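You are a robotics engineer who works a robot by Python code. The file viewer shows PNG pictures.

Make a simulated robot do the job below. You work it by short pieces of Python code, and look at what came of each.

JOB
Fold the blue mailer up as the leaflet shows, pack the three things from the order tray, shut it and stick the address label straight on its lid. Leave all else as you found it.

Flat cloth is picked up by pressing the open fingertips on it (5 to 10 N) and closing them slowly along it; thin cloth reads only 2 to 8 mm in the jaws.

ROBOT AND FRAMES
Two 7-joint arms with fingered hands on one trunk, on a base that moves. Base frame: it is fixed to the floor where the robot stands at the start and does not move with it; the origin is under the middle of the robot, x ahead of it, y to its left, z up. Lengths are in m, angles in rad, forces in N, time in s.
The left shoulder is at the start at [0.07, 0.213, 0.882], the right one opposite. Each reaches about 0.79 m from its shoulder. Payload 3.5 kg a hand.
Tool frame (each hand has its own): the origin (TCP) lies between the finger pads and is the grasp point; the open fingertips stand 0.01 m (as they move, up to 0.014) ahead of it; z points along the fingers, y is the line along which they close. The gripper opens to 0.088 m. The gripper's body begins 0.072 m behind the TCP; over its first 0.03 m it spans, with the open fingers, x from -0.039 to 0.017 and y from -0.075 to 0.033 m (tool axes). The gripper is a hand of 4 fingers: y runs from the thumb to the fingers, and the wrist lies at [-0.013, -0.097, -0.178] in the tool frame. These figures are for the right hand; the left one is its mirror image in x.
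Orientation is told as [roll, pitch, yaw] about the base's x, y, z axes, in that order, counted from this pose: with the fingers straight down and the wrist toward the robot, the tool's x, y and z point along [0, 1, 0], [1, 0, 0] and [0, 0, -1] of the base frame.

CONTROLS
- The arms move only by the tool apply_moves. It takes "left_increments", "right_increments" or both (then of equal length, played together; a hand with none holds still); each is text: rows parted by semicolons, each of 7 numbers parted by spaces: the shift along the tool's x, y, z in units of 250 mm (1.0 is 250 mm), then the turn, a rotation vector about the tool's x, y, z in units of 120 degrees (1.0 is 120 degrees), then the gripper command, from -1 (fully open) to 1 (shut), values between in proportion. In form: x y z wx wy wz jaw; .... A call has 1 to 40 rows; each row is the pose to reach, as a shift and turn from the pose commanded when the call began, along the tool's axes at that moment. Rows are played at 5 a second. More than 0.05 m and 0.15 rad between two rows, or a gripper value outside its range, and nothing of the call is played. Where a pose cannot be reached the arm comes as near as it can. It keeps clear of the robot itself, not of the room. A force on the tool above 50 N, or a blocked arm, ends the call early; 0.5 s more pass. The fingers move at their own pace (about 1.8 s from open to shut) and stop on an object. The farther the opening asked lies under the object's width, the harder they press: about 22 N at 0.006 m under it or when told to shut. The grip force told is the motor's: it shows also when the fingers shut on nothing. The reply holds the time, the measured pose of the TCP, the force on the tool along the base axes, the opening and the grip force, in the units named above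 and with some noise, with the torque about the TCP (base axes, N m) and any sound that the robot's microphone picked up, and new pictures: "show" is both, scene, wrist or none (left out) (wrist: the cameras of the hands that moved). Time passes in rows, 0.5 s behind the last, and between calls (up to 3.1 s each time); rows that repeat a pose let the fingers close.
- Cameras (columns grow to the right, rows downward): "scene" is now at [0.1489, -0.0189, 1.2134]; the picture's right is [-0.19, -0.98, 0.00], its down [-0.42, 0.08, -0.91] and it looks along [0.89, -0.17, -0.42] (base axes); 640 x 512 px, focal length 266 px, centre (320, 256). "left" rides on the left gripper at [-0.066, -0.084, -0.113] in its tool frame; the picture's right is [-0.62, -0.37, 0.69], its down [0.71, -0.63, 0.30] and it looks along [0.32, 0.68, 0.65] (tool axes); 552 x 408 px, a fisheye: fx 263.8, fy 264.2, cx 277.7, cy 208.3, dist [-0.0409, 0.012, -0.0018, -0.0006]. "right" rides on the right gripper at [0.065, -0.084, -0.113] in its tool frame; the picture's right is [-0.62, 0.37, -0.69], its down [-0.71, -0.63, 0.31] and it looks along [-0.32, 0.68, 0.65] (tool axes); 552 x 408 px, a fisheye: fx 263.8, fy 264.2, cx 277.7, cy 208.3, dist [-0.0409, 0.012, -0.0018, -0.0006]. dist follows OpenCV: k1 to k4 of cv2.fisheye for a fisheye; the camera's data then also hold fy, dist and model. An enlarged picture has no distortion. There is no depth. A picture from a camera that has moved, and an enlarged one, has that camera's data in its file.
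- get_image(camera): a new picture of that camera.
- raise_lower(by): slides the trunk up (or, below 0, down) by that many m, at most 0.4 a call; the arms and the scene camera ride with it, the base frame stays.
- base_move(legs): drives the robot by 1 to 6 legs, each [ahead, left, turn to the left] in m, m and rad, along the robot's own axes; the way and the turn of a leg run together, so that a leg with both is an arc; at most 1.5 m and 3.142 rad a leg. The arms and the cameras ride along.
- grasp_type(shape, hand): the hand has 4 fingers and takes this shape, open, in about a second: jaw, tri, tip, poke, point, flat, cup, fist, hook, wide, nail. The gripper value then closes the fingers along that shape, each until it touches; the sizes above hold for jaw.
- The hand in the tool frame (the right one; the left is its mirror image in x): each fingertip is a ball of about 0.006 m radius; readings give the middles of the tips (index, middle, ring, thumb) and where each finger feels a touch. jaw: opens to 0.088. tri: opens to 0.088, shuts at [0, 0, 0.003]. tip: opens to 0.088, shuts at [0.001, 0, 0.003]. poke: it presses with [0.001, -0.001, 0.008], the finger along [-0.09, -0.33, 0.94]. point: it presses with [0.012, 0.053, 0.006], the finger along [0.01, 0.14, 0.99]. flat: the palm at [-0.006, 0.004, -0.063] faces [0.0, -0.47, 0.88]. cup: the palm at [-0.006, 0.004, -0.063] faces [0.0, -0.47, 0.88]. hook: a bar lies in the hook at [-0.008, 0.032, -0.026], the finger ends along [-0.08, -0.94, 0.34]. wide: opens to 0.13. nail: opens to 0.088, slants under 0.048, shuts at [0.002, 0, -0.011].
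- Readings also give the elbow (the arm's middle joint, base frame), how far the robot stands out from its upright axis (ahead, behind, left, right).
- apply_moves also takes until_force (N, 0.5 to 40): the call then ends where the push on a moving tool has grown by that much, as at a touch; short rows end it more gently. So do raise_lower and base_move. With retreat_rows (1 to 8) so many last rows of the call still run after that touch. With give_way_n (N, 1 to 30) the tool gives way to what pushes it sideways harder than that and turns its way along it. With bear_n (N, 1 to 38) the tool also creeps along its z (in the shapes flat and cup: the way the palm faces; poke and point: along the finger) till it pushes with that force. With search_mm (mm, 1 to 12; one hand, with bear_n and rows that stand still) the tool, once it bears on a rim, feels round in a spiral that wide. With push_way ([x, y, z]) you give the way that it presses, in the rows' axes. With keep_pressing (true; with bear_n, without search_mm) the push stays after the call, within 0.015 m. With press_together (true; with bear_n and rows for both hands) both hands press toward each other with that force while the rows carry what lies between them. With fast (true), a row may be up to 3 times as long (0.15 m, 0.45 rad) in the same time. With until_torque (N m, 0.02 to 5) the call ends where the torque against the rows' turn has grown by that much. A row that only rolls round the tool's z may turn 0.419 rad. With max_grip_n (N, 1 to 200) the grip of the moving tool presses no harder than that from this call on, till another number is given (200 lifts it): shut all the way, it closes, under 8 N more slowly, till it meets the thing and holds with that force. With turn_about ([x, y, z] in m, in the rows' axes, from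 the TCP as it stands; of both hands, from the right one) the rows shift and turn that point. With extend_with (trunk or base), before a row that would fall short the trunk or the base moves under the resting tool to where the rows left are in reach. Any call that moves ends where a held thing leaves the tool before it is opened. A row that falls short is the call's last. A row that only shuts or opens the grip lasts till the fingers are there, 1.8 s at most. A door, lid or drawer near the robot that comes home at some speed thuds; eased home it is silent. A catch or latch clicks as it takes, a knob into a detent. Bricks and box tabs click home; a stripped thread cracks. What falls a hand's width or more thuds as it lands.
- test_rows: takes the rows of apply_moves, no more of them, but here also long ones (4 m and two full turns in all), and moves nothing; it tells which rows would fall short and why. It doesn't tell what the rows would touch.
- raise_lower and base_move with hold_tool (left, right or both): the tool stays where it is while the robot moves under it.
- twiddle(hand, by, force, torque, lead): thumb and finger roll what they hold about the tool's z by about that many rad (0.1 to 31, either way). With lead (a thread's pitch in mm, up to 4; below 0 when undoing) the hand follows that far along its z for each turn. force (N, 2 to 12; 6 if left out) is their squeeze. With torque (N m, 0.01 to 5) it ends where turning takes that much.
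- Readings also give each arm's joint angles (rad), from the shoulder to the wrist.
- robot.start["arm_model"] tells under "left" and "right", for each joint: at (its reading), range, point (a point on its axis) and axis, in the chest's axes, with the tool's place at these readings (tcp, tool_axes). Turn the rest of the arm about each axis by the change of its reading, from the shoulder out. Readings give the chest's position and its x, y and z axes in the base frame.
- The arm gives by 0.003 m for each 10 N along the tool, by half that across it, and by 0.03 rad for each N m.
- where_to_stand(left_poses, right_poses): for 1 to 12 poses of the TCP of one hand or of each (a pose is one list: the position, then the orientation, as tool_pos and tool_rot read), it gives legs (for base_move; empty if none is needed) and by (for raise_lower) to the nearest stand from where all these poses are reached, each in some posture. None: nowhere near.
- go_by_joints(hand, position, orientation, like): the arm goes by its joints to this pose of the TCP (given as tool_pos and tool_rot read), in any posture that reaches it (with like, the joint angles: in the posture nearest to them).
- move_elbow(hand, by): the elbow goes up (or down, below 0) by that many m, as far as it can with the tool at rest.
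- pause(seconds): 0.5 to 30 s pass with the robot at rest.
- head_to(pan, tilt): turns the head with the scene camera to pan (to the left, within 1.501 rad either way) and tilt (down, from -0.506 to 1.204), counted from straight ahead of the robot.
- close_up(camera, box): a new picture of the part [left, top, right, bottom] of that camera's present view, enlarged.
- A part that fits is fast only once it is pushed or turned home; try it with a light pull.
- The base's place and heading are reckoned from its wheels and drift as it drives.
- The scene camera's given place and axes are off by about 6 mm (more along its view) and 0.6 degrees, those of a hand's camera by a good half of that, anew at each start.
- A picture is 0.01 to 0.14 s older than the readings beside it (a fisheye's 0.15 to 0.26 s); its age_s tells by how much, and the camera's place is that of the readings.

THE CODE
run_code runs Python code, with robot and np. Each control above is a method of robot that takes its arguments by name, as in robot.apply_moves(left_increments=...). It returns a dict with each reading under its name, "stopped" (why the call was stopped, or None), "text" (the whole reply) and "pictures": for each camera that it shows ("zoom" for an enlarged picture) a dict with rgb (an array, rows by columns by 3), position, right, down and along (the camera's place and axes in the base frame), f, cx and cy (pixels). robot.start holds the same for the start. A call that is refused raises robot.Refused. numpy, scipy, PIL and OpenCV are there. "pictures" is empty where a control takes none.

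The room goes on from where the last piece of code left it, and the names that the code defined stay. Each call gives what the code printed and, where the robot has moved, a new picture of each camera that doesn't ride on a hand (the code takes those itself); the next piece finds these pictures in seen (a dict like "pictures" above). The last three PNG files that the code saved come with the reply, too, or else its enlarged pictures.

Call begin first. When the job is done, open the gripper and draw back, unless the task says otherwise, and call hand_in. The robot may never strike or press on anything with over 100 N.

Request:
begin()

```text
The code runs in /workdir/runs/start0.
clock: 0.0
left_tool_pos: [0.5065, 0.1823, 1.1562]
left_tool_rot: [0.0, 0.001, 0.0]
left_contact_force: [0.1, 0.6, 0.5]
left_moment: [-0.01, 0.03, 0.01]
left_finger_gap: 0.0877
left_gripper_force: 0.1
left_shape: jaw
left_fingertips: [[-0.0049, 0.0487, 0.0017], [0.0098, 0.0509, 0.003], [0.0227, 0.0501, 0.0002], [-0.0005, -0.0502, 0.0013]]
left_joint angles: [2.815, -0.086, 0.089, 0.628, 0.646, -1.529, -0.524]
left_elbow: [0.1909, 0.186, 1.1498]
right_tool_pos: [0.4947, -0.2568, 1.179]
right_tool_rot: [0.001, 0.001, 0.001]
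right_contact_force: [-1.4, 0.6, 0.2]
right_moment: [-0.01, 0.04, 0.0]
right_finger_gap: 0.0879
right_gripper_force: 0.1
right_shape: jaw
right_fingertips: [[0.0051, 0.0487, 0.0015], [-0.0088, 0.0497, 0.0031], [-0.023, 0.05, 0.0], [0.0003, -0.0498, 0.0013]]
right_joint angles: [2.761, 0.023, -0.073, 0.449, 0.496, -1.677, -0.55]
right_elbow: [0.2068, -0.2251, 1.1449]
trunk travel left (down, up): [-0.445, 0.395]
robot x, y, heading: [-0.0031, -0.0026, -0.0]
stands out: [0.571, 0.265, 0.27, 0.319]
chest position: [0.002, 0.0, 0.8818]
chest axes: [[1.0, 0.0, -0.0027], [0.0, 1.0, 0.0003], [0.0027, -0.0003, 1.0]]
head pan, tilt: [-0.192, 0.436]
at 0 s; pictures: scene
```

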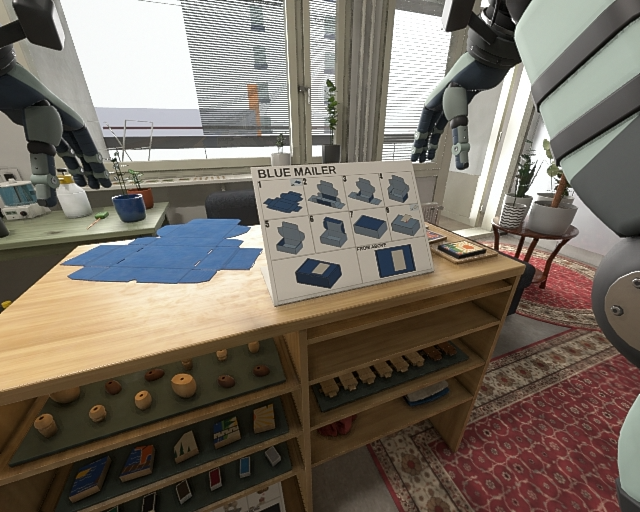

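```python
import numpy as np
from PIL import Image
print(robot.start.keys())
r=robot.close_up(camera='scene', box=[245,150,445,310])
print(r['text'])
p=r['pictures']['zoom']; print(p['rgb'].shape)
Image.fromarray(p['rgb']).save('leaf.png')
print(robot.start['arm_model'])
```

```text
dict_keys(['stopped', 'text', 'clock', 'left_tool_pos', 'left_tool_rot', 'left_contact_force', 'left_moment', 'left_finger_gap', 'left_gripper_force', 'left_shape', 'left_fingertips', 'left_joint angles', 'left_elbow', 'right_tool_pos', 'right_tool_rot', 'right_contact_force', 'right_moment', 'right_finger_gap', 'right_gripper_force', 'right_shape', 'right_fingertips', 'right_joint angles', 'right_elbow', 'trunk travel left (down, up)', 'robot x, y, heading', 'stands out', 'chest position', 'chest axes', 'head pan, tilt', 'pictures', 'arm_model'])
3.20 times; it has an f, cx and cy of its own
(512, 640, 3)
{'left': {'at': [2.81557, -0.0857, 0.08866, 0.62884, 0.64525, -1.52856, -0.52412], 'range': [[-1.15192, 2.96706], [-0.40143, 2.56563], [-2.56563, 2.56563], [0.03491, 2.51327], [-1.46608, 1.46608], [-2.00713, 2.00713], [-3.00197, 3.00197]], 'point': [[0.0676, 0.1457, 0.0003], [0.0676, 0.2131, 0.0003], [0.0956, 0.2056, 0.0839], [0.1883, 0.1854, 0.2697], [0.3511, 0.1592, 0.4205], [0.4028, 0.1954, 0.4559], [0.436, 0.1954, 0.4121]], 'axis': [[0.0, -1.0, 0.0003], [-0.9482, 0.0001, 0.3177], [-0.3165, 0.0853, -0.9447], [0.111, 0.9924, 0.0524], [-0.5757, 0.0212, 0.8174], [0.3985, -0.8656, 0.3032], [-0.6053, 0.0001, 0.796]], 'slides': [False, False, False, False, False, False, False], 'tcp': [0.5004, 0.1828, 0.2785], 'tool_axes': [[-0.0003, 1.0, -0.0003], [1.0, 0.0003, 0.0044], [0.0044, -0.0003, -1.0]]}, 'right': {'at': [2.76024, 0.02286, -0.07261, 0.44907, 0.49498, -1.67709, -0.54943], 'range': [[-1.15192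, 2.96706], [-0.40143, 2.56563], [-2.56563, 2.56563], [0.03491, 2.51327], [-1.46608, 1.46608], [-2.00713, 2.00713], [-3.00197, 3.00197]], 'point': [[0.0676, -0.1451, 0.0004], [0.0676, -0.2126, 0.0004], [0.1003, -0.2146, 0.0826], [0.2034, -0.2214, 0.2638], [0.3468, -0.2313, 0.435], [0.391, -0.2689, 0.4782], [0.4243, -0.2689, 0.4344]], 'axis': [[0.0, -1.0, 0.0003], [0.9292, -0.0001, -0.3696], [0.3695, -0.0226, 0.9289], [0.0759, 0.9971, -0.0059], [0.6739, -0.0557, -0.7368], [-0.4159, -0.8528, -0.3159], [0.6053, -0.0003, -0.796]], 'slides': [False, False, False, False, False, False, False], 'tcp': [0.4886, -0.2563, 0.3008], 'tool_axes': [[0.0002, 1.0, -0.0002], [1.0, -0.0002, 0.0044], [0.0044, -0.0002, -1.0]]}}
at 0 s; pictures: leaf.png
```

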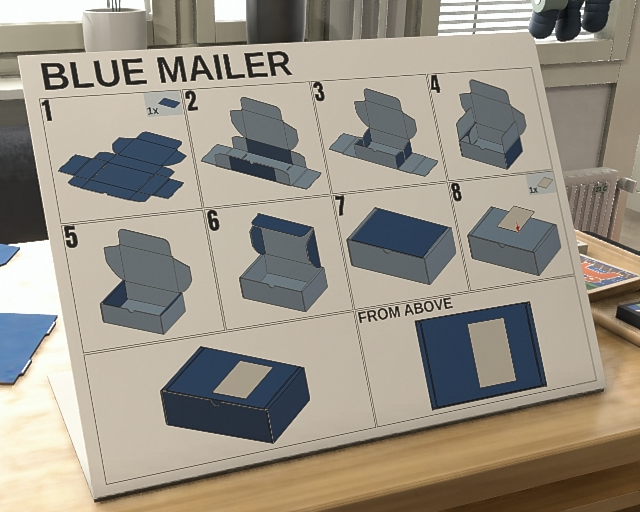

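```python
def zoom(cam,box,name=None):
    r=robot.close_up(camera=cam, box=box)
    p=r['pictures']['zoom']
    if name: Image.fromarray(p['rgb']).save(name)
    return p
zoom('scene',[255,170,355,235],'a.png')
zoom('scene',[335,165,425,225],'b.png')
zoom('scene',[258,205,358,265],'c.png')
```

```text
at 0 s; pictures: a.png, b.png, c.png
```

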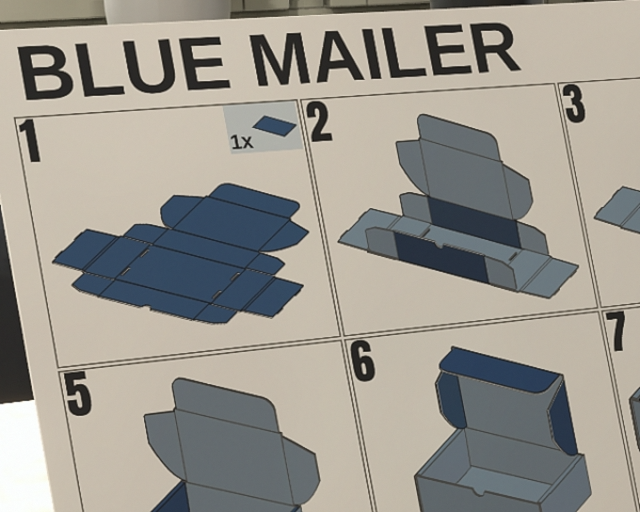

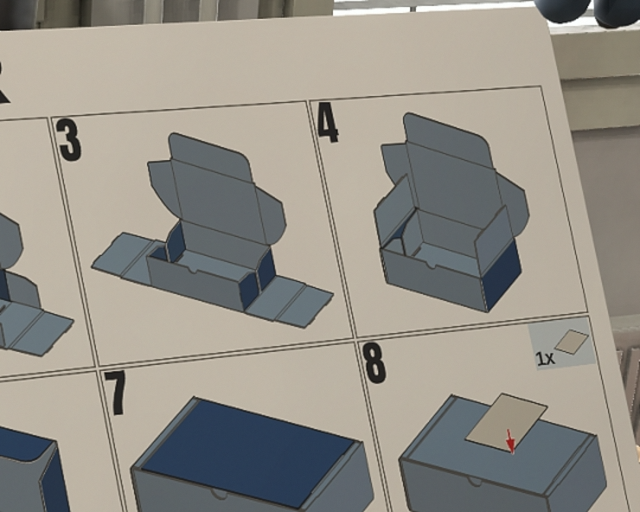

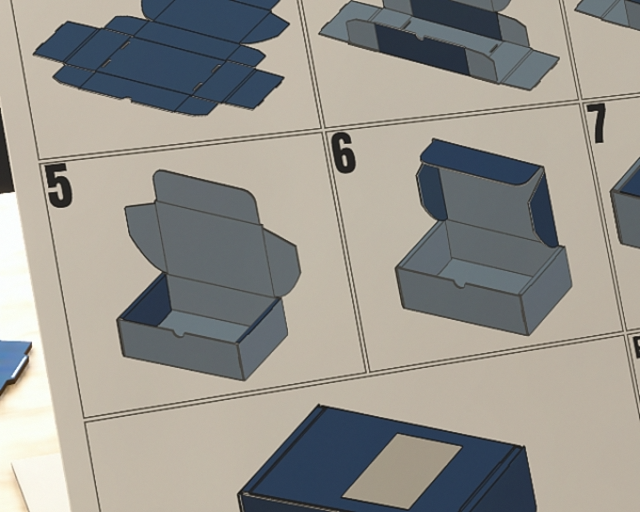

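```python
zoom('scene',[335,195,435,295],'a.png')
zoom('scene',[50,170,280,330],'b.png')
zoom('scene',[410,200,530,290],'c.png')
```

```text
at 0 s; pictures: a.png, b.png, c.png
```

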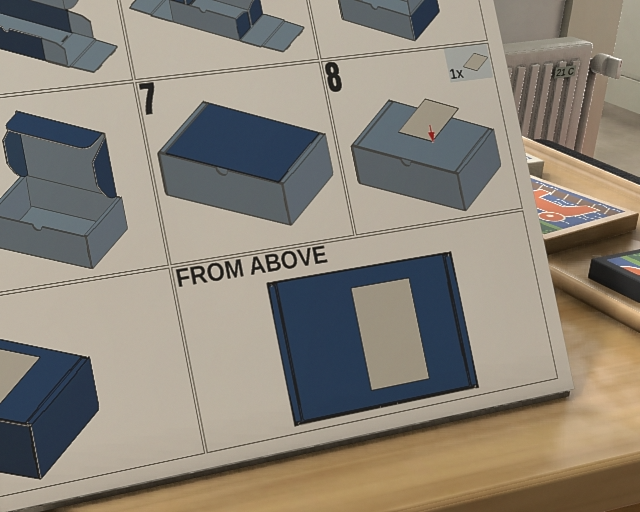

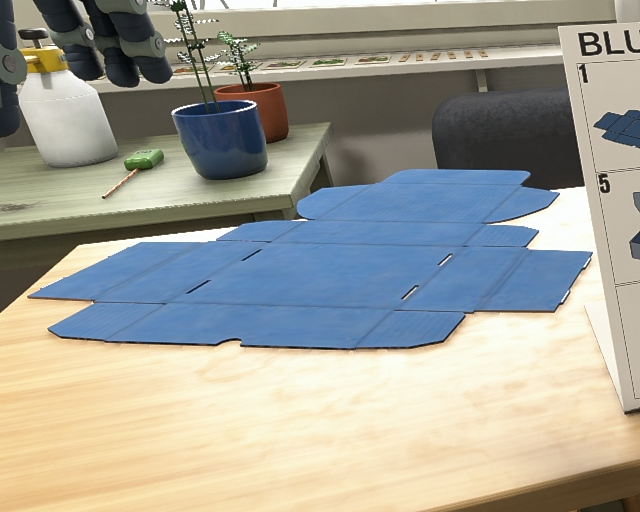

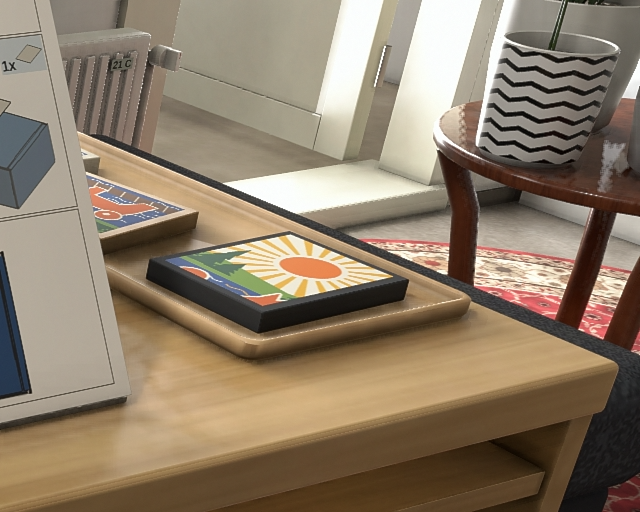

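```python
r=robot.raise_lower(by=0.35)
print(r['text'])
r=robot.head_to(pan=0.0,tilt=0.75)
p=r['pictures']['scene']
print({k:v for k,v in p.items() if k!='rgb'})
for c in ['left','right']:
    r=robot.get_image(camera=c); Image.fromarray(r['pictures'][c]['rgb']).save(c+'.png')
    print({k:v for k,v in r['pictures'][c].items() if k!='rgb'})
```

```text
clock: 4.8
left_tool_pos: [0.5083, 0.1828, 1.5062]
left_tool_rot: [0.001, 0.003, 0.0]
left_contact_force: [0.0, -0.4, 0.1]
left_moment: [0.02, 0.02, -0.01]
left_finger_gap: 0.0877
left_gripper_force: 0.0
left_shape: jaw
left_fingertips: [[-0.0049, 0.0487, 0.0017], [0.0098, 0.0509, 0.003], [0.0227, 0.0501, 0.0002], [-0.0005, -0.0502, 0.0013]]
left_joint angles: [2.819, -0.086, 0.089, 0.634, 0.635, -1.527, -0.515]
left_elbow: [0.1908, 0.1863, 1.501]
right_tool_pos: [0.4977, -0.2577, 1.5287]
right_tool_rot: [0.001, 0.003, 0.001]
right_contact_force: [0.3, -0.6, -0.3]
right_moment: [0.02, 0.0, 0.02]
right_finger_gap: 0.0879
right_gripper_force: 0.1
right_shape: jaw
right_fingertips: [[0.0051, 0.0487, 0.0015], [-0.0088, 0.0497, 0.0031], [-0.023, 0.05, 0.0], [0.0003, -0.0498, 0.0013]]
right_joint angles: [2.752, 0.023, -0.077, 0.435, 0.492, -1.688, -0.548]
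right_elbow: [0.2104, -0.222, 1.4929]
trunk travel left (down, up): [-0.795, 0.045]
robot x, y, heading: [-0.0031, -0.0026, -0.0]
stands out: [0.572, 0.265, 0.27, 0.319]
chest position: [0.0037, 0.0001, 1.231]
chest axes: [[1.0, 0.0, -0.0035], [0.0, 1.0, 0.0004], [0.0035, -0.0004, 1.0]]
head pan, tilt: [-0.192, 0.436]
{'position': array([ 1.4130e-01, -6.0000e-04,  1.5334e+00]), 'right': array([-1.e-03, -1.e+00, -3.e-04]), 'down': array([-0.6833,  0.0009, -0.7301]), 'along': array([ 7.301e-01, -5.000e-04, -6.833e-01]), 'f': 265.5, 'cx': 320.0, 'cy': 256.0, 'age_s': 0.047}
{'position': array([0.4223, 0.1167, 1.6208]), 'right': array([-0.3687, -0.6204, -0.6922]), 'down': array([-0.6308,  0.714 , -0.304 ]), 'along': array([ 0.6828,  0.3246, -0.6545]), 'f': 263.8, 'cx': 277.7, 'cy': 208.3, 'fy': 264.2, 'dist': array([-0.0409,  0.012 , -0.0018, -0.0006]), 'model': 'fisheye', 'age_s': 0.219}
{'position': array([ 0.4123, -0.1931,  1.6431]), 'right': array([ 0.368 , -0.6217,  0.6914]), 'down': array([-0.6315, -0.7129, -0.3048]), 'along': array([ 0.6824, -0.3245, -0.655 ]), 'f': 263.8, 'cx': 277.7, 'cy': 208.3, 'fy': 264.2, 'dist': array([-0.0409,  0.012 , -0.0018, -0.0006]), 'model': 'fisheye', 'age_s': 0.171}
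at 6 s; pictures: scene, left.png, right.png
```

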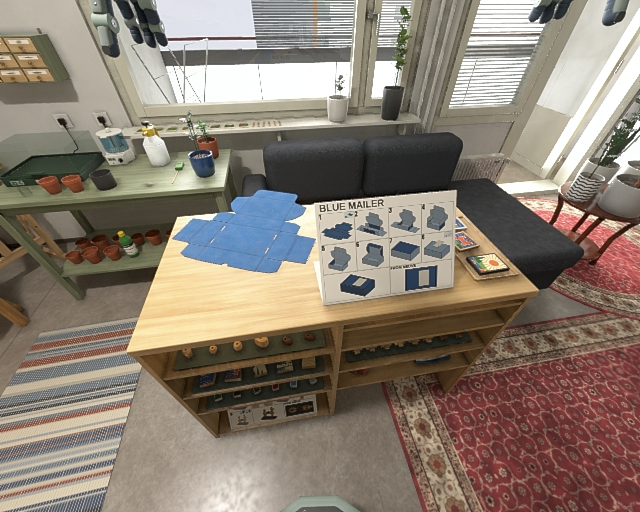

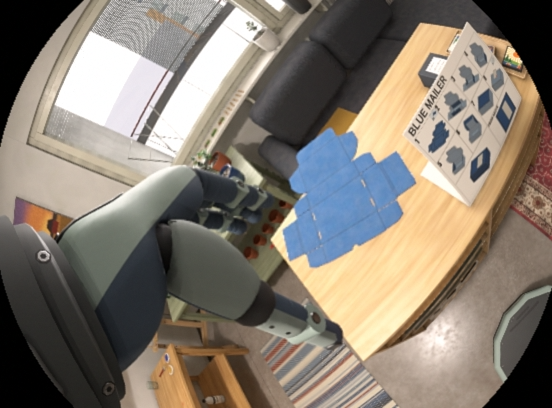

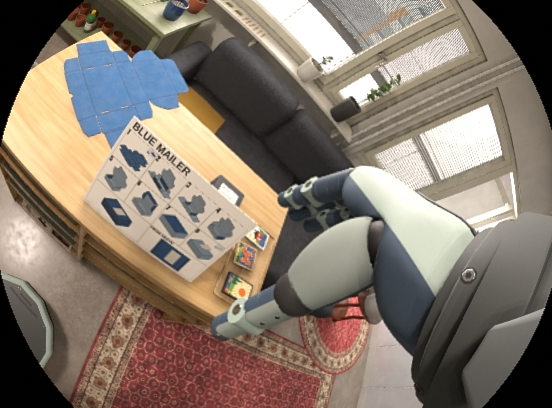

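```python
zoom('right',[190,160,290,310],'a.png')
zoom('left',[390,10,530,110],'b.png')
zoom('scene',[165,175,325,295],'c.png')
```

```text
at 6 s; pictures: a.png, b.png, c.png
```

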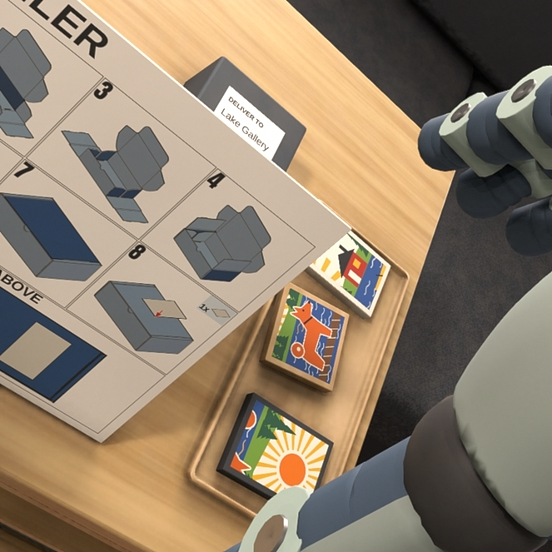

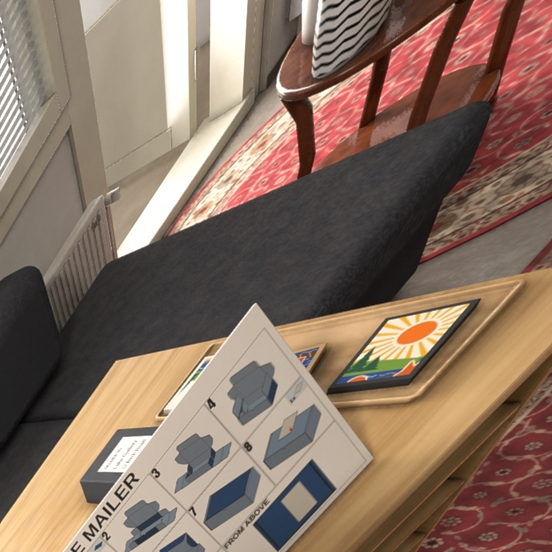

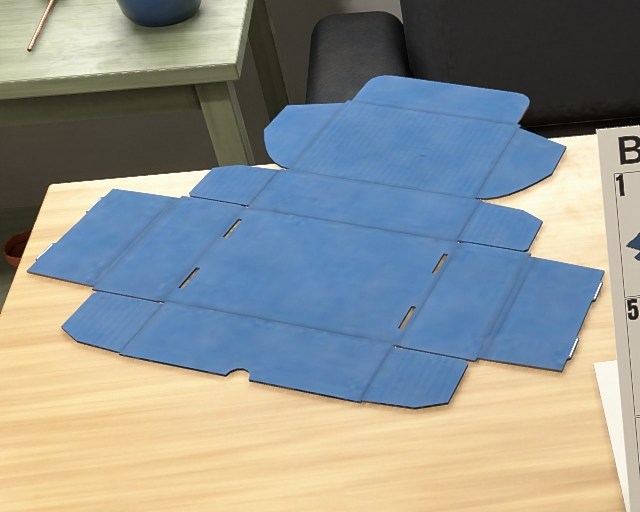

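```python
lib = r'''
import numpy as np, cv2
from PIL import Image, ImageDraw
from scipy.spatial.transform import Rotation as Rot
np.set_printoptions(precision=4, suppress=True, linewidth=150)
def ray(p,u,v):
    if p.get('model')=='fisheye':
        K=np.array([[p['f'],0,p['cx']],[0,p['fy'],p['cy']],[0,0,1.]])
        xd=(u-p['cx'])/p['f']; yd=(v-p['cy'])/p['fy']; td=np.hypot(xd,yd); k=p['dist']; t=td
        for i in range(20):
            t=td/(1+k[0]*t**2+k[1]*t**4+k[2]*t**6+k[3]*t**8)
        s=np.sin(t)/max(td,1e-9); c=np.array([xd*s,yd*s,np.cos(t)])
    else:
        c=np.array([(u-p['cx'])/p['f'],(v-p['cy'])/p.get('fy',p['f']),1.])
    d=c[0]*np.array(p['right'])+c[1]*np.array(p['down'])+c[2]*np.array(p['along'])
    return np.array(p['position']),d/np.linalg.norm(d)
def onz(p,u,v,z):
    o,d=ray(p,u,v); return o+d*(z-o[2])/d[2]
def onplane(p,u,v,q,n):
    o,d=ray(p,u,v); return o+d*np.dot(np.array(q)-o,n)/np.dot(d,n)
def tri(*obs):
    A=np.zeros((3,3)); b=np.zeros(3); R=[]
    for p,u,v in obs:
        o,d=ray(p,u,v); M=np.eye(3)-np.outer(d,d); A+=M; b+=M@o; R.append((o,M))
    x=np.linalg.solve(A,b)
    return x,[round(float(np.linalg.norm(M@(x-o))),4) for o,M in R]
def proj(p,X):
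    X=np.atleast_2d(np.array(X,float))-np.array(p['position'])
    c=np.stack([X@p['right'],X@p['down'],X@p['along']],1)
    if p.get('model')=='fisheye':
        r=np.hypot(c[:,0],c[:,1]); t=np.arctan2(r,c[:,2]); k=p['dist']
        td=t*(1+k[0]*t**2+k[1]*t**4+k[2]*t**6+k[3]*t**8); s=td/np.maximum(r,1e-9)
        return np.stack([p['cx']+p['f']*c[:,0]*s,p['cy']+p['fy']*c[:,1]*s],1)
    return np.stack([p['cx']+p['f']*c[:,0]/c[:,2],p['cy']+p.get('fy',p['f'])*c[:,1]/c[:,2]],1)
def zoom(cam,box,name=None):
    p=robot.close_up(camera=cam, box=[int(b) for b in box])['pictures']['zoom']
    if name: Image.fromarray(p['rgb']).save(name)
    return p
def pic(cam,name=None):
    p=robot.get_image(camera=cam)['pictures'][cam]
    if name: Image.fromarray(p['rgb']).save(name)
    return p
R0=np.array([[0,1,0],[1,0,0],[0,0,-1.]]).T
def rpy2R(rpy): return Rot.from_euler('xyz',rpy).as_matrix()@R0
def R2rpy(R): return Rot.from_matrix(R@R0.T).as_euler('xyz')
'''
open('lib.py','w').write(lib); exec(lib)
p0=robot.start['pictures']['scene']; p1=seen['scene']
print(tri((p0,525,265),(p1,538,290)))
print(tri((p0,275,305),(p1,323,305)))
print(tri((p0,433,272),(p1,454,286)))
print(tri((p0,250,165),(p1,316,201)))
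print(tri((p0,410,160),(p1,456,190)))
print(tri((p0,78,246),(p1,177,217)))
```

```text
(array([ 0.6758, -0.6875,  0.8846]), [0.0017, 0.0017])
(array([ 0.6236, -0.0118,  0.8803]), [0.0019, 0.0019])
(array([ 0.7043, -0.4352,  0.8731]), [0.001, 0.001])
(array([0.773 , 0.0125, 1.1475]), [0.0027, 0.0027])
(array([ 0.8384, -0.3973,  1.1445]), [0.0007, 0.0007])
(array([1.105 , 0.6215, 0.8662]), [0.0015, 0.0015])
at 6 s; pictures: none, as the robot has not moved
```

```python
lib2=r'''
def topview(p,x0,x1,y0,y1,z,res=0.001,name=None,grid=0.05):
    xs=np.arange(x1,x0,-res); ys=np.arange(y1,y0,-res)
    Y,X=np.meshgrid(ys,xs)
    uv=proj(p,np.stack([X.ravel(),Y.ravel(),np.full(X.size,z)],1)).astype(np.float32)
    im=cv2.remap(p['rgb'],uv[:,0].reshape(X.shape),uv[:,1].reshape(X.shape),cv2.INTER_CUBIC)
    im=Image.fromarray(im); d=ImageDraw.Draw(im)
    if grid:
        for x in np.arange(np.ceil(x0/grid)*grid,x1,grid):
            for y in np.arange(np.ceil(y0/grid)*grid,y1,grid):
                u=(y1-y)/res; v=(x1-x)/res; d.line([u-2,v,u+2,v],fill='red'); d.line([u,v-2,u,v+2],fill='red')
            d.text((2,(x1-x)/res-5),'%.2f'%x,fill='red')
        for y in np.arange(np.ceil(y0/grid)*grid,y1,grid):
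            d.text(((y1-y)/res-10,2),'%.2f'%y,fill='red')
    if name: im.save(name)
    return im
'''
open('lib.py','a').write(lib2); exec(lib2)
pz=zoom('scene',[165,175,325,295])
topview(pz,0.65,1.4,-0.1,0.7,0.877,0.001,'a.png')
topview(p1,0.3,1.5,-0.9,0.8,0.875,0.002,'b.png',0.1)
for u,v in [(127,350),(538,290),(177,217)]: print(onz(p1,u,v,0.875))
```

```text
[0.4832 0.5076 0.875 ]
[ 0.6851 -0.6966  0.875 ]
[1.0914 0.6144 0.875 ]
at 6 s; pictures: a.png, b.png
```

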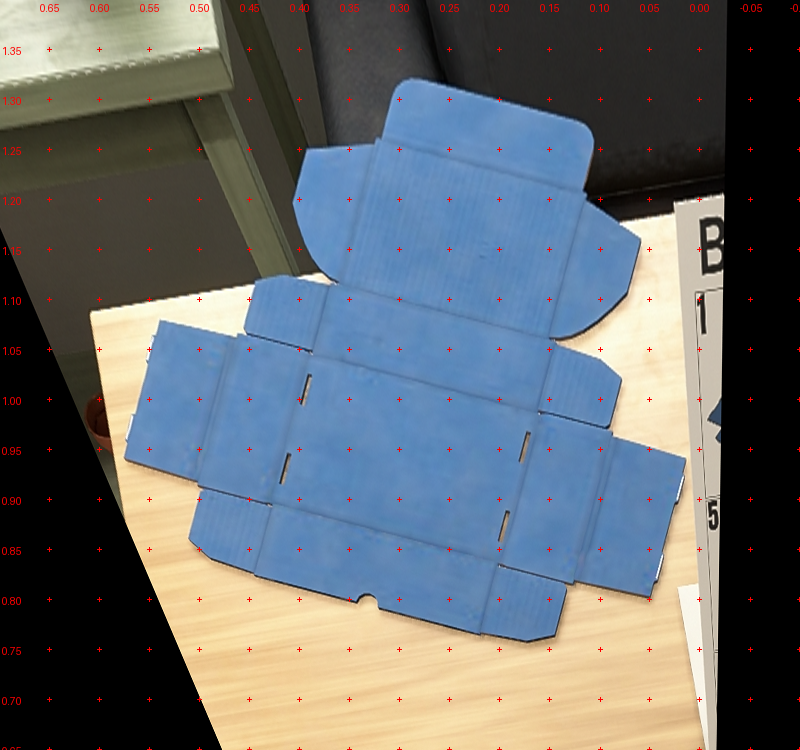

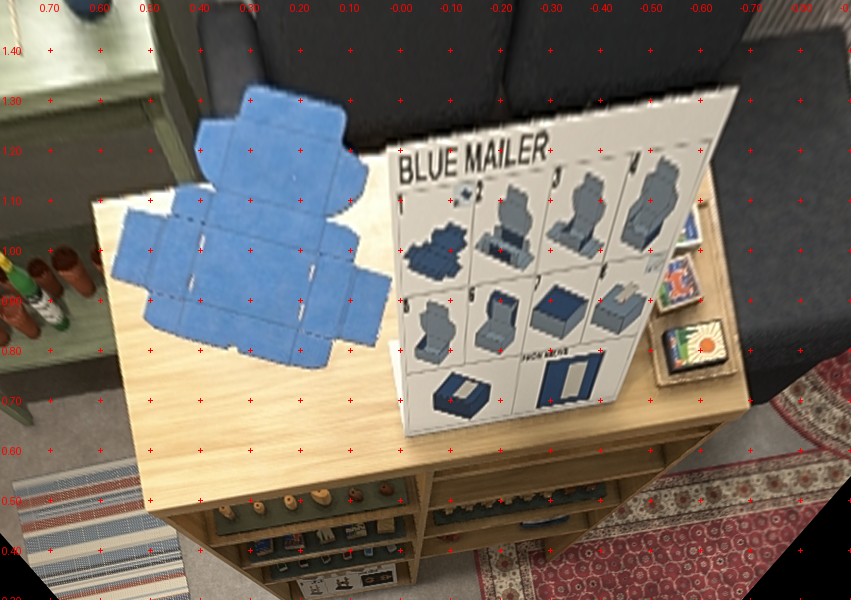

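```python
r=robot.base_move(legs=[[0.0,0.17,0.0],[0.18,0.02,0.166]])
print(r['text'])
r=robot.head_to(pan=0.0,tilt=0.95)
p2=r['pictures']['scene']
pic('left','left.png');pic('right','right.png')
print(p2['position'])
```

```text
clock: 9.5
left_tool_pos: [0.6478, 0.4682, 1.5059]
left_tool_rot: [0.001, 0.004, 0.16]
left_contact_force: [1.1, 0.0, 0.4]
left_moment: [0.0, -0.01, 0.02]
left_finger_gap: 0.0877
left_gripper_force: 0.1
left_shape: jaw
left_fingertips: [[-0.0049, 0.0487, 0.0017], [0.0098, 0.0509, 0.003], [0.0227, 0.0501, 0.0002], [-0.0005, -0.0502, 0.0013]]
left_joint angles: [2.819, -0.086, 0.086, 0.632, 0.634, -1.532, -0.515]
left_elbow: [0.333, 0.417, 1.5011]
right_tool_pos: [0.7069, 0.032, 1.5277]
right_tool_rot: [-0.001, 0.005, 0.157]
right_contact_force: [-0.3, -0.1, -0.5]
right_moment: [0.04, 0.02, 0.02]
right_finger_gap: 0.0879
right_gripper_force: 0.1
right_shape: jaw
right_fingertips: [[0.0051, 0.0487, 0.0015], [-0.0088, 0.0497, 0.0031], [-0.023, 0.05, 0.0], [0.0003, -0.0498, 0.0013]]
right_joint angles: [2.754, 0.023, -0.079, 0.433, 0.49, -1.689, -0.548]
right_elbow: [0.4162, 0.0215, 1.4924]
trunk travel left (down, up): [-0.794, 0.046]
robot x, y, heading: [0.1742, 0.2037, 0.153]
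stands out: [0.573, 0.265, 0.27, 0.319]
chest position: [0.18, 0.2074, 1.2304]
chest axes: [[0.9873, 0.1587, -0.0045], [-0.1587, 0.9873, -0.0001], [0.0045, 0.0008, 1.0]]
head pan, tilt: [0.0, 0.75]
[0.3031 0.2267 1.5171]
at 11 s; pictures: scene, left.png, right.png
```

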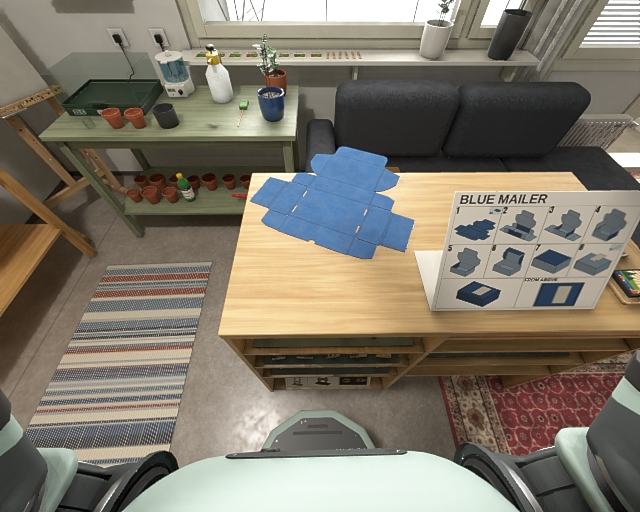

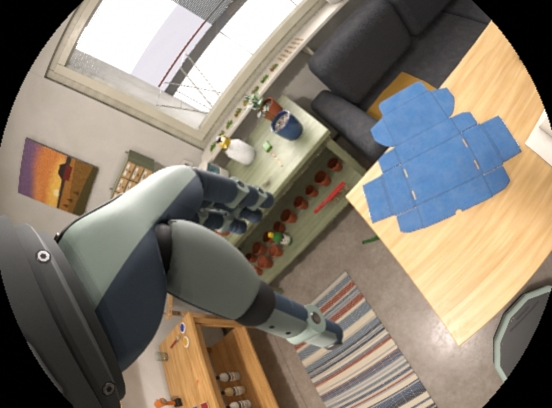

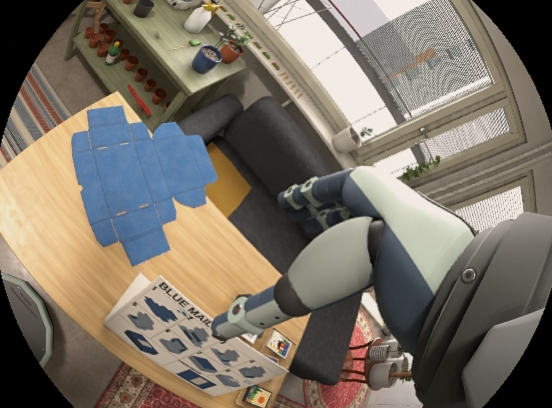

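```python
za=zoom('scene',[200,140,460,348],'a.png')
zb=zoom('scene',[245,140,365,236],'b.png')
zc=zoom('scene',[310,180,430,276],'c.png')
for u,v in [(218,334),(252,173),(571,173),(638,333),(431,311),(415,251),(455,192)]: print(u,v,onz(p2,u,v,0.875))
print(tri((p2,218,334),(p1,127,350)),tri((p2,252,173),(p1,177,217),(p0,78,246)),tri((p2,455,192),(p1,316,201),(p0,250,165)))
```

```text
218 334 [0.4827 0.5091 0.875 ]
252 173 [1.0974 0.6166 0.875 ]
571 173 [ 1.2888 -0.5856  0.875 ]
638 333 [ 0.6478 -0.5101  0.875 ]
431 311 [ 0.627  -0.0122  0.875 ]
415 251 [0.8175 0.0196 0.875 ]
455 192 [ 1.1082 -0.1343  0.875 ]
(array([0.4839, 0.5098, 0.8726]), [0.0006, 0.0006]) (array([1.1075, 0.6225, 0.8655]), [0.0013, 0.0021, 0.001]) (array([0.7728, 0.0139, 1.146 ]), [0.0039, 0.0044, 0.0019])
at 11 s; pictures: a.png, b.png, c.png
```

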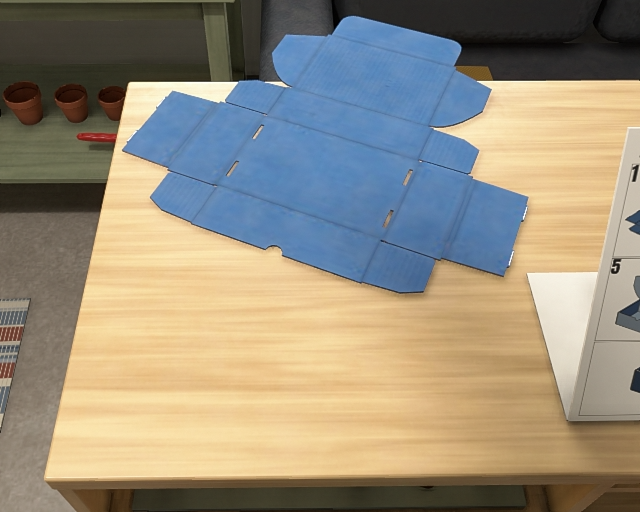

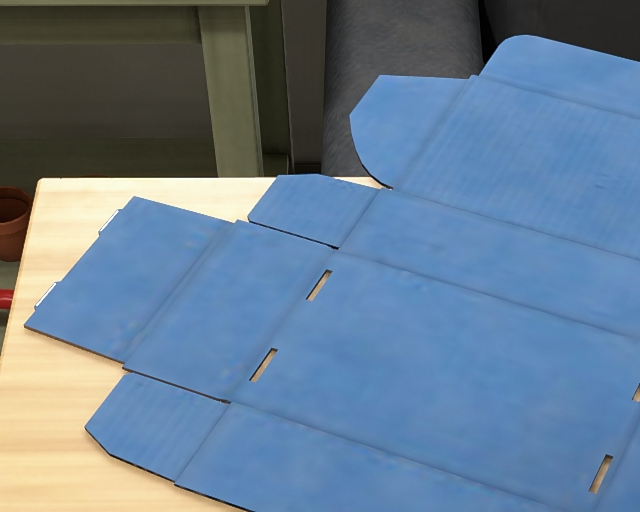

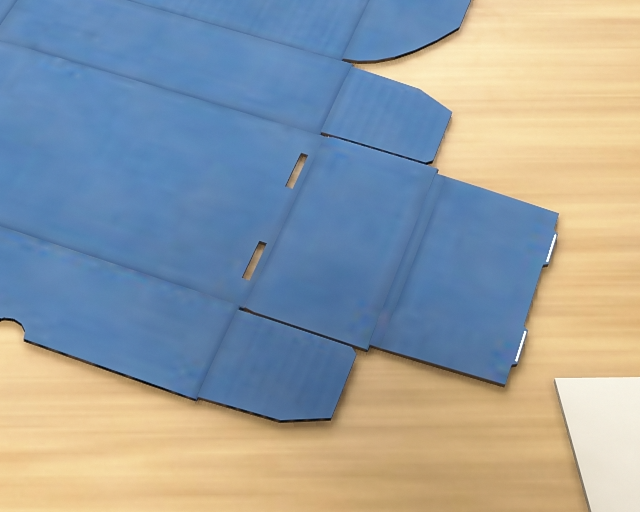

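```python
lib3=r'''
from scipy.spatial.transform import Slerp
WO=np.array([0.483,0.509,0.872]); WA=0.160
WR=Rot.from_euler('z',WA).as_matrix()
def toW(x): return WR.T@(np.array(x,float)-WO)
def toB(x): return WR@np.array(x,float)+WO
def camW(p):
    q=dict(p); q['position']=toW(p['position'])
    for k in ('right','down','along'): q[k]=WR.T@np.array(p[k])
    return q
def zoom(cam,box,name=None):
    p=robot.close_up(camera=cam, box=[int(b) for b in box])['pictures']['zoom']
    if name: Image.fromarray(p['rgb']).save(name)
    return camW(p)
def pic(cam,name=None):
    p=robot.get_image(camera=cam)['pictures'][cam]
    if name: Image.fromarray(p['rgb']).save(name)
    return camW(p)
def zoomat(cam,X,half,name=None):
    p=pic(cam); u,v=proj(p,X)[0]; H,W=p['rgb'].shape[:2]
    hw=half; hh=half*0.8 if cam=='scene' else half
    u=min(max(u,hw),W-hw); v=min(max(v,hh),H-hh)
    return zoom(cam,[u-hw,v-hh,u+hw,v+hh],name)
HN={'L':'left','R':'right'}
def ori(roll=0,pitch=0,yaw=0): return rpy2R(np.radians([roll,pitch,yaw]))
def meas(h,r=None):
    r=r or S['r']; n=HN[h]
    return toW(r[n+'_tool_pos']), WR.T@rpy2R(r[n+'_tool_rot'])
def force(h,r=None):
    r=r or S['r']; return WR.T@np.array(r[HN[h]+'_contact_force'])
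def tips(h,r=None):
    r=r or S['r']; p,R=meas(h,r); return p+np.array(r[HN[h]+'_fingertips'])@R.T
def upd(r,sync=''):
    S['r']=r
    for h in sync: S[h]=list(meas(h))
    return r
def rep(hs='LR',r=None):
    r=r or S['r']
    if r.get('stopped'): print('STOPPED:',r['stopped'])
    known=('clock','left_','right_','trunk travel','robot x','stands out','chest','head pan')
    for l in r['text'].split('\n'):
        if not l.startswith(known) or 'touch' in l or 'feel' in l: print(' |',l)
    for h in hs:
        p,R=meas(h,r); n=HN[h]
        print(h,'p',p,'rpy',np.degrees(R2rpy(R)).round(1),'F',force(h,r).round(1),'gap',r[n+'_finger_gap'],'gf',r[n+'_gripper_force'],'err',((p-S[h][0])*1000).round(1),'elb',toW(r[n+'_elbow']).round(2))
def _norm(h,wps):
    out=[]; p,R=S[h]; j=S['j'+h]
    for w in wps:
        if not isinstance(w,tuple): w=(w,)
        w=w+(None,)*(3-len(w))
        p=p if w[0] is None else np.array(w[0],float); R=R if w[1] is None else w[1]; j=j if w[2] is None else w[2]
        out.append((p,R,j))
    return out
def plan(L=None,R=None,step=0.03,astep=0.12):
    W={h:_norm(h,w) for h,w in (('L',L),('R',R)) if w is not None}
    n=max(len(w) for w in W.values())
    for h in W: W[h]=W[h]+[W[h][-1]]*(n-len(W[h]))
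    prev={h:(S[h][0],S[h][1],S['j'+h]) for h in W}; out={h:[] for h in W}
    for i in range(n):
        k=1
        for h in W:
            a,b=prev[h],W[h][i]
            k=max(k,int(np.ceil(np.linalg.norm(b[0]-a[0])/step-1e-6)),int(np.ceil(Rot.from_matrix(a[1].T@b[1]).magnitude()/astep-1e-6)))
        for h in W:
            a,b=prev[h],W[h][i]; rv=Rot.from_matrix(a[1].T@b[1]).as_rotvec()
            for t in np.arange(1,k+1)/k:
                out[h].append((a[0]+(b[0]-a[0])*t,a[1]@Rot.from_rotvec(rv*t).as_matrix(),a[2]+(b[2]-a[2])*t))
            prev[h]=b
    return out
def rows(h,poses):
    p0,Rr=S[h]; s=[]
    for p,R,j in poses:
        d=Rr.T@(p-p0)/0.25; w=Rot.from_matrix(Rr.T@R).as_rotvec()/np.radians(120)
        s.append(' '.join('%.5f'%x for x in list(d)+list(w)+[float(np.clip(j,-1,1))]))
    return '; '.join(s)
def go(L=None,R=None,step=0.03,astep=0.12,quiet=False,hold=0,**kw):
    P=plan(L,R,step,astep)
    for h in P: P[h]=P[h]+[P[h][-1]]*hold
    n=len(next(iter(P.values()))); i=0
    while i<n:
        k=min(40,n-i)
        for h in P:
            for m in range(k):
                if Rot.from_matrix(S[h][1].T@P[h][i+m][1]).magnitude()>2.0: k=m; break
        a={HN[h]+'_increments':rows(h,P[h][i:i+k]) for h in P}
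        r=upd(robot.apply_moves(**a,**kw))
        for h in P:
            S[h]=[P[h][i+k-1][0],P[h][i+k-1][1]]; S['j'+h]=P[h][i+k-1][2]
        bad=r['stopped'] or any(np.linalg.norm(meas(h)[0]-S[h][0])>0.008 for h in P)
        if not quiet and (i+k>=n or bad) or bad: rep(''.join(P))
        if bad or 'bear_n' in kw or 'give_way_n' in kw:
            for h in P: S[h]=list(meas(h))
            if bad: return False
        i+=k
    return True
def test(L=None,R=None):
    P=plan(L,R,0.1,0.4)
    r=robot.test_rows(**{HN[h]+'_increments':rows(h,P[h][:40]) for h in P}); print(r['text'])
def shape(h,s):
    upd(robot.grasp_type(shape=s,hand=HN[h])); S['j'+h]=-1
def head(pan,tilt):
    r=robot.head_to(pan=pan,tilt=tilt); upd(r); return camW(r['pictures']['scene'])
def basew():
    r=S['r']; c=toW(r['chest position']); ax=WR.T@np.array(r['chest axes'][0]); return c,np.arctan2(ax[1],ax[0])
'''
open('lib.py','a').write(lib3); exec(lib3)
S={'jL':-1,'jR':-1}
upd(robot.base_move(legs=[[0.0,0.075,0.0]]),'LR'); rep(); print(basew())
p=pic('scene')
for u,v in [(320,412)]: print(onz(p,u,v,-0.65))
test(L=[([0.08,-0.03,0.3],ori())],R=[([0.08,-0.35,0.3],ori())])
```

```text
L p [0.1541 0.0133 0.6333] rpy [-0.2  0.1  0.1] F [-0.1  0.3 -0.5] gap 0.0877 gf 0.0 err [0. 0. 0.] elb [-0.16  0.01  0.63]
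R p [ 0.1431 -0.4252  0.6584] rpy [-0.2  0.1  0.1] F [0.  0.  0.1] gap 0.0879 gf 0.1 err [0. 0. 0.] elb [-0.15 -0.4   0.62]
(array([-0.3495, -0.1707,  0.3582]), np.float64(0.0008907956034054738))
[-0.1095 -0.1738 -0.65  ]
every row is in reach
left fingertips at the last pose, as now bent (base frame): [[0.615, 0.491, 1.171], [0.614, 0.505, 1.17], [0.611, 0.519, 1.174], [0.516, 0.48, 1.172]]
right fingertips at the last pose, as now bent (base frame): [[0.664, 0.185, 1.169], [0.668, 0.171, 1.168], [0.67, 0.157, 1.171], [0.567, 0.164, 1.17]]
at 12 s; pictures: scene
```

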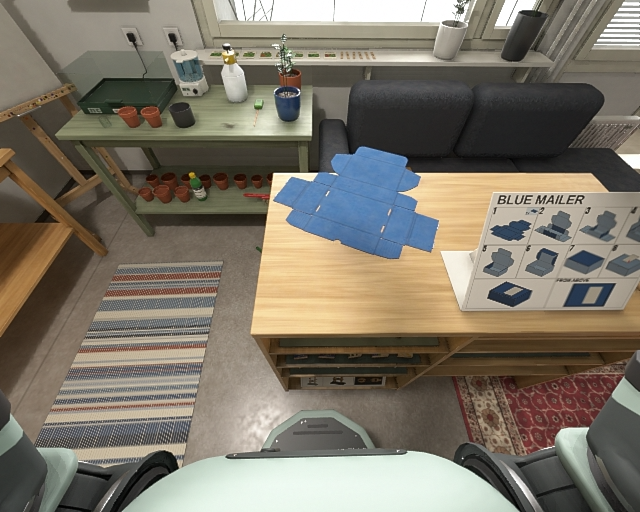

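```python
go(L=[([0.10,-0.03,0.45],ori())],R=[([0.10,-0.33,0.45],ori())])
go(L=[([0.10,-0.03,0.28],ori())],R=[([0.10,-0.33,0.28],ori())])
print(S['r']['left_joint angles'],S['r']['right_joint angles'],basew())
pic('left','left.png');pic('right','right.png')
```

```text
| left joints allow a turn about the tool's z of: [2.443, -1.047]
 | right joints allow a turn about the tool's z of: [1.222, -2.443]
L p [ 0.0997 -0.0343  0.4511] rpy [-0.1  0.2  0.1] F [ 1.   0.3 -0.2] gap 0.0877 gf 0.1 err [-0.3 -4.3  1.1] elb [-0.2   0.14  0.63]
R p [ 0.0992 -0.3344  0.4488] rpy [-0.1  0.2 -0.1] F [ 1.9  0.2 -0.3] gap 0.0879 gf 0.1 err [-0.8 -4.4 -1.2] elb [-0.21 -0.51  0.62]
 | left joints allow a turn about the tool's z of: [3.665, -1.571]
 | right joints allow a turn about the tool's z of: [1.745, -3.665]
L p [ 0.1021 -0.033   0.2812] rpy [-0.1  0.2  0.1] F [-0.3  0.   0.2] gap 0.0877 gf 0.1 err [ 2.1 -3.   1.2] elb [-0.14  0.17  0.58]
R p [ 0.1003 -0.3337  0.2783] rpy [-0.1  0.3 -0.1] F [0.4 0.5 0.2] gap 0.0879 gf 0.1 err [ 0.3 -3.7 -1.7] elb [-0.14 -0.55  0.57]
[2.625, 0.548, 0.951, 2.213, 1.052, -0.054, -0.002] [2.609, 0.625, 0.963, 2.231, 1.091, -0.035, -0.054] (array([-0.3497, -0.1753,  0.3589]), np.float64(0.0002825357753273269))
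at 17 s; pictures: scene, left.png, right.png
```

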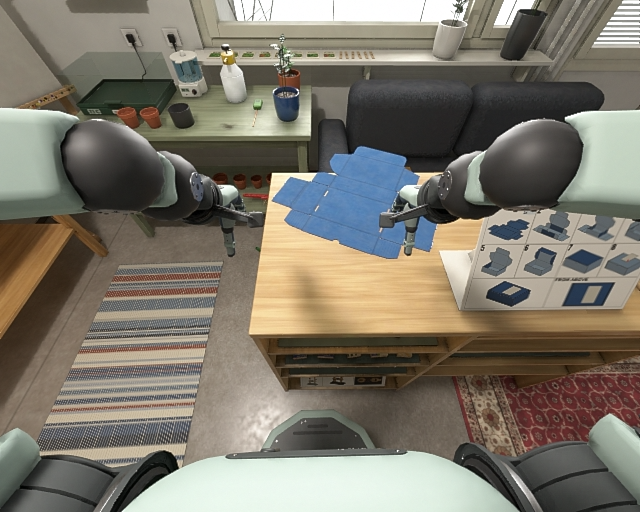

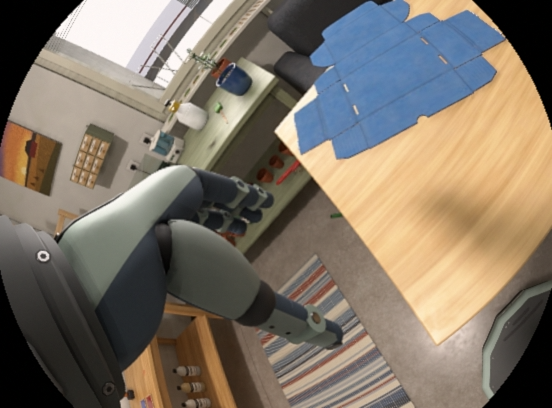

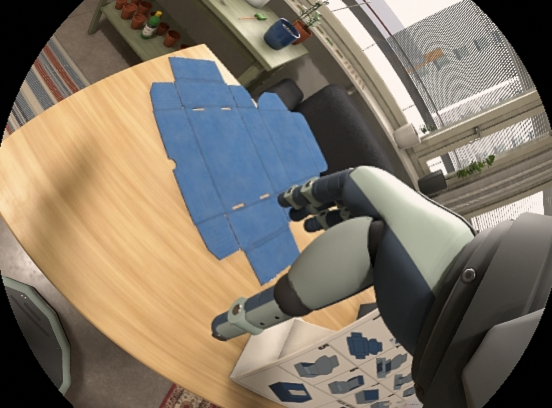

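```python
S['L']=list(meas('L'));S['R']=list(meas('R'))
go(L=[([0.25,-0.17,0.22],ori(0,0,-70))],R=[([0.08,-0.35,0.2],ori(0,-10,0))])
pr=pic('right','right.png')
print(proj(pr,S['L'][0]))
ims=[]
def handshot():
    c=S['L'][0]+S['L'][1]@np.array([0,0,-0.06])
    p=zoomat('right',c,110); return p
HS={}
for s in ['jaw','point','poke','flat','nail','hook']:
    shape('L',s); HS[s]=(handshot(),meas('L')); print(s,S['r']['left_fingertips'])
im=np.vstack([np.hstack([HS[s][0]['rgb'] for s in row]) for row in (['jaw','point','poke'],['flat','nail','hook'])])
Image.fromarray(im).save('a.png')
```

```text
| left joints allow a turn about the tool's z of: [0.698, -1.745]
 | right joints allow a turn about the tool's z of: [3.665, -3.316]
L p [ 0.2457 -0.1708  0.2217] rpy [  0.2   0.2 -70.1] F [-1.   1.1  0.5] gap 0.0877 gf 0.1 err [-4.3 -0.8  1.7] elb [-0.02  0.07  0.48]
R p [ 0.0808 -0.3511  0.2022] rpy [  0.3 -10.1   0.1] F [-0.3  0.  -0.5] gap 0.0879 gf 0.0 err [ 0.8 -1.1  2.2] elb [-0.1  -0.56  0.52]
[[217.6067  17.1483]]
jaw [[-0.0049, 0.0487, 0.0017], [0.0098, 0.0509, 0.003], [0.0227, 0.0501, 0.0002], [-0.0005, -0.0502, 0.0013]]
point [[-0.0114, 0.0503, 0.002], [0.0082, -0.0065, -0.0456], [0.0206, -0.0078, -0.0499], [-0.0158, 0.0281, -0.0223]]
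poke [[-0.0023, 0.0044, 0.0044], [0.0064, -0.0036, -0.0368], [0.0209, -0.0063, -0.0437], [-0.0087, 0.0003, -0.0315]]
flat [[-0.0093, 0.0788, -0.0172], [0.0094, 0.0837, -0.0104], [0.0277, 0.0773, -0.016], [-0.0367, 0.0457, -0.0379]]
nail [[0.0003, 0.0471, 0.0031], [0.008, -0.0023, -0.0375], [0.0213, -0.0064, -0.0403], [-0.0074, -0.0438, 0.003]]
hook [[-0.0065, 0.0289, -0.0124], [0.0096, 0.0341, -0.0071], [0.0238, 0.0292, -0.0125], [-0.0417, 0.0407, -0.035]]
at 28 s; pictures: scene, right.png, a.png
```

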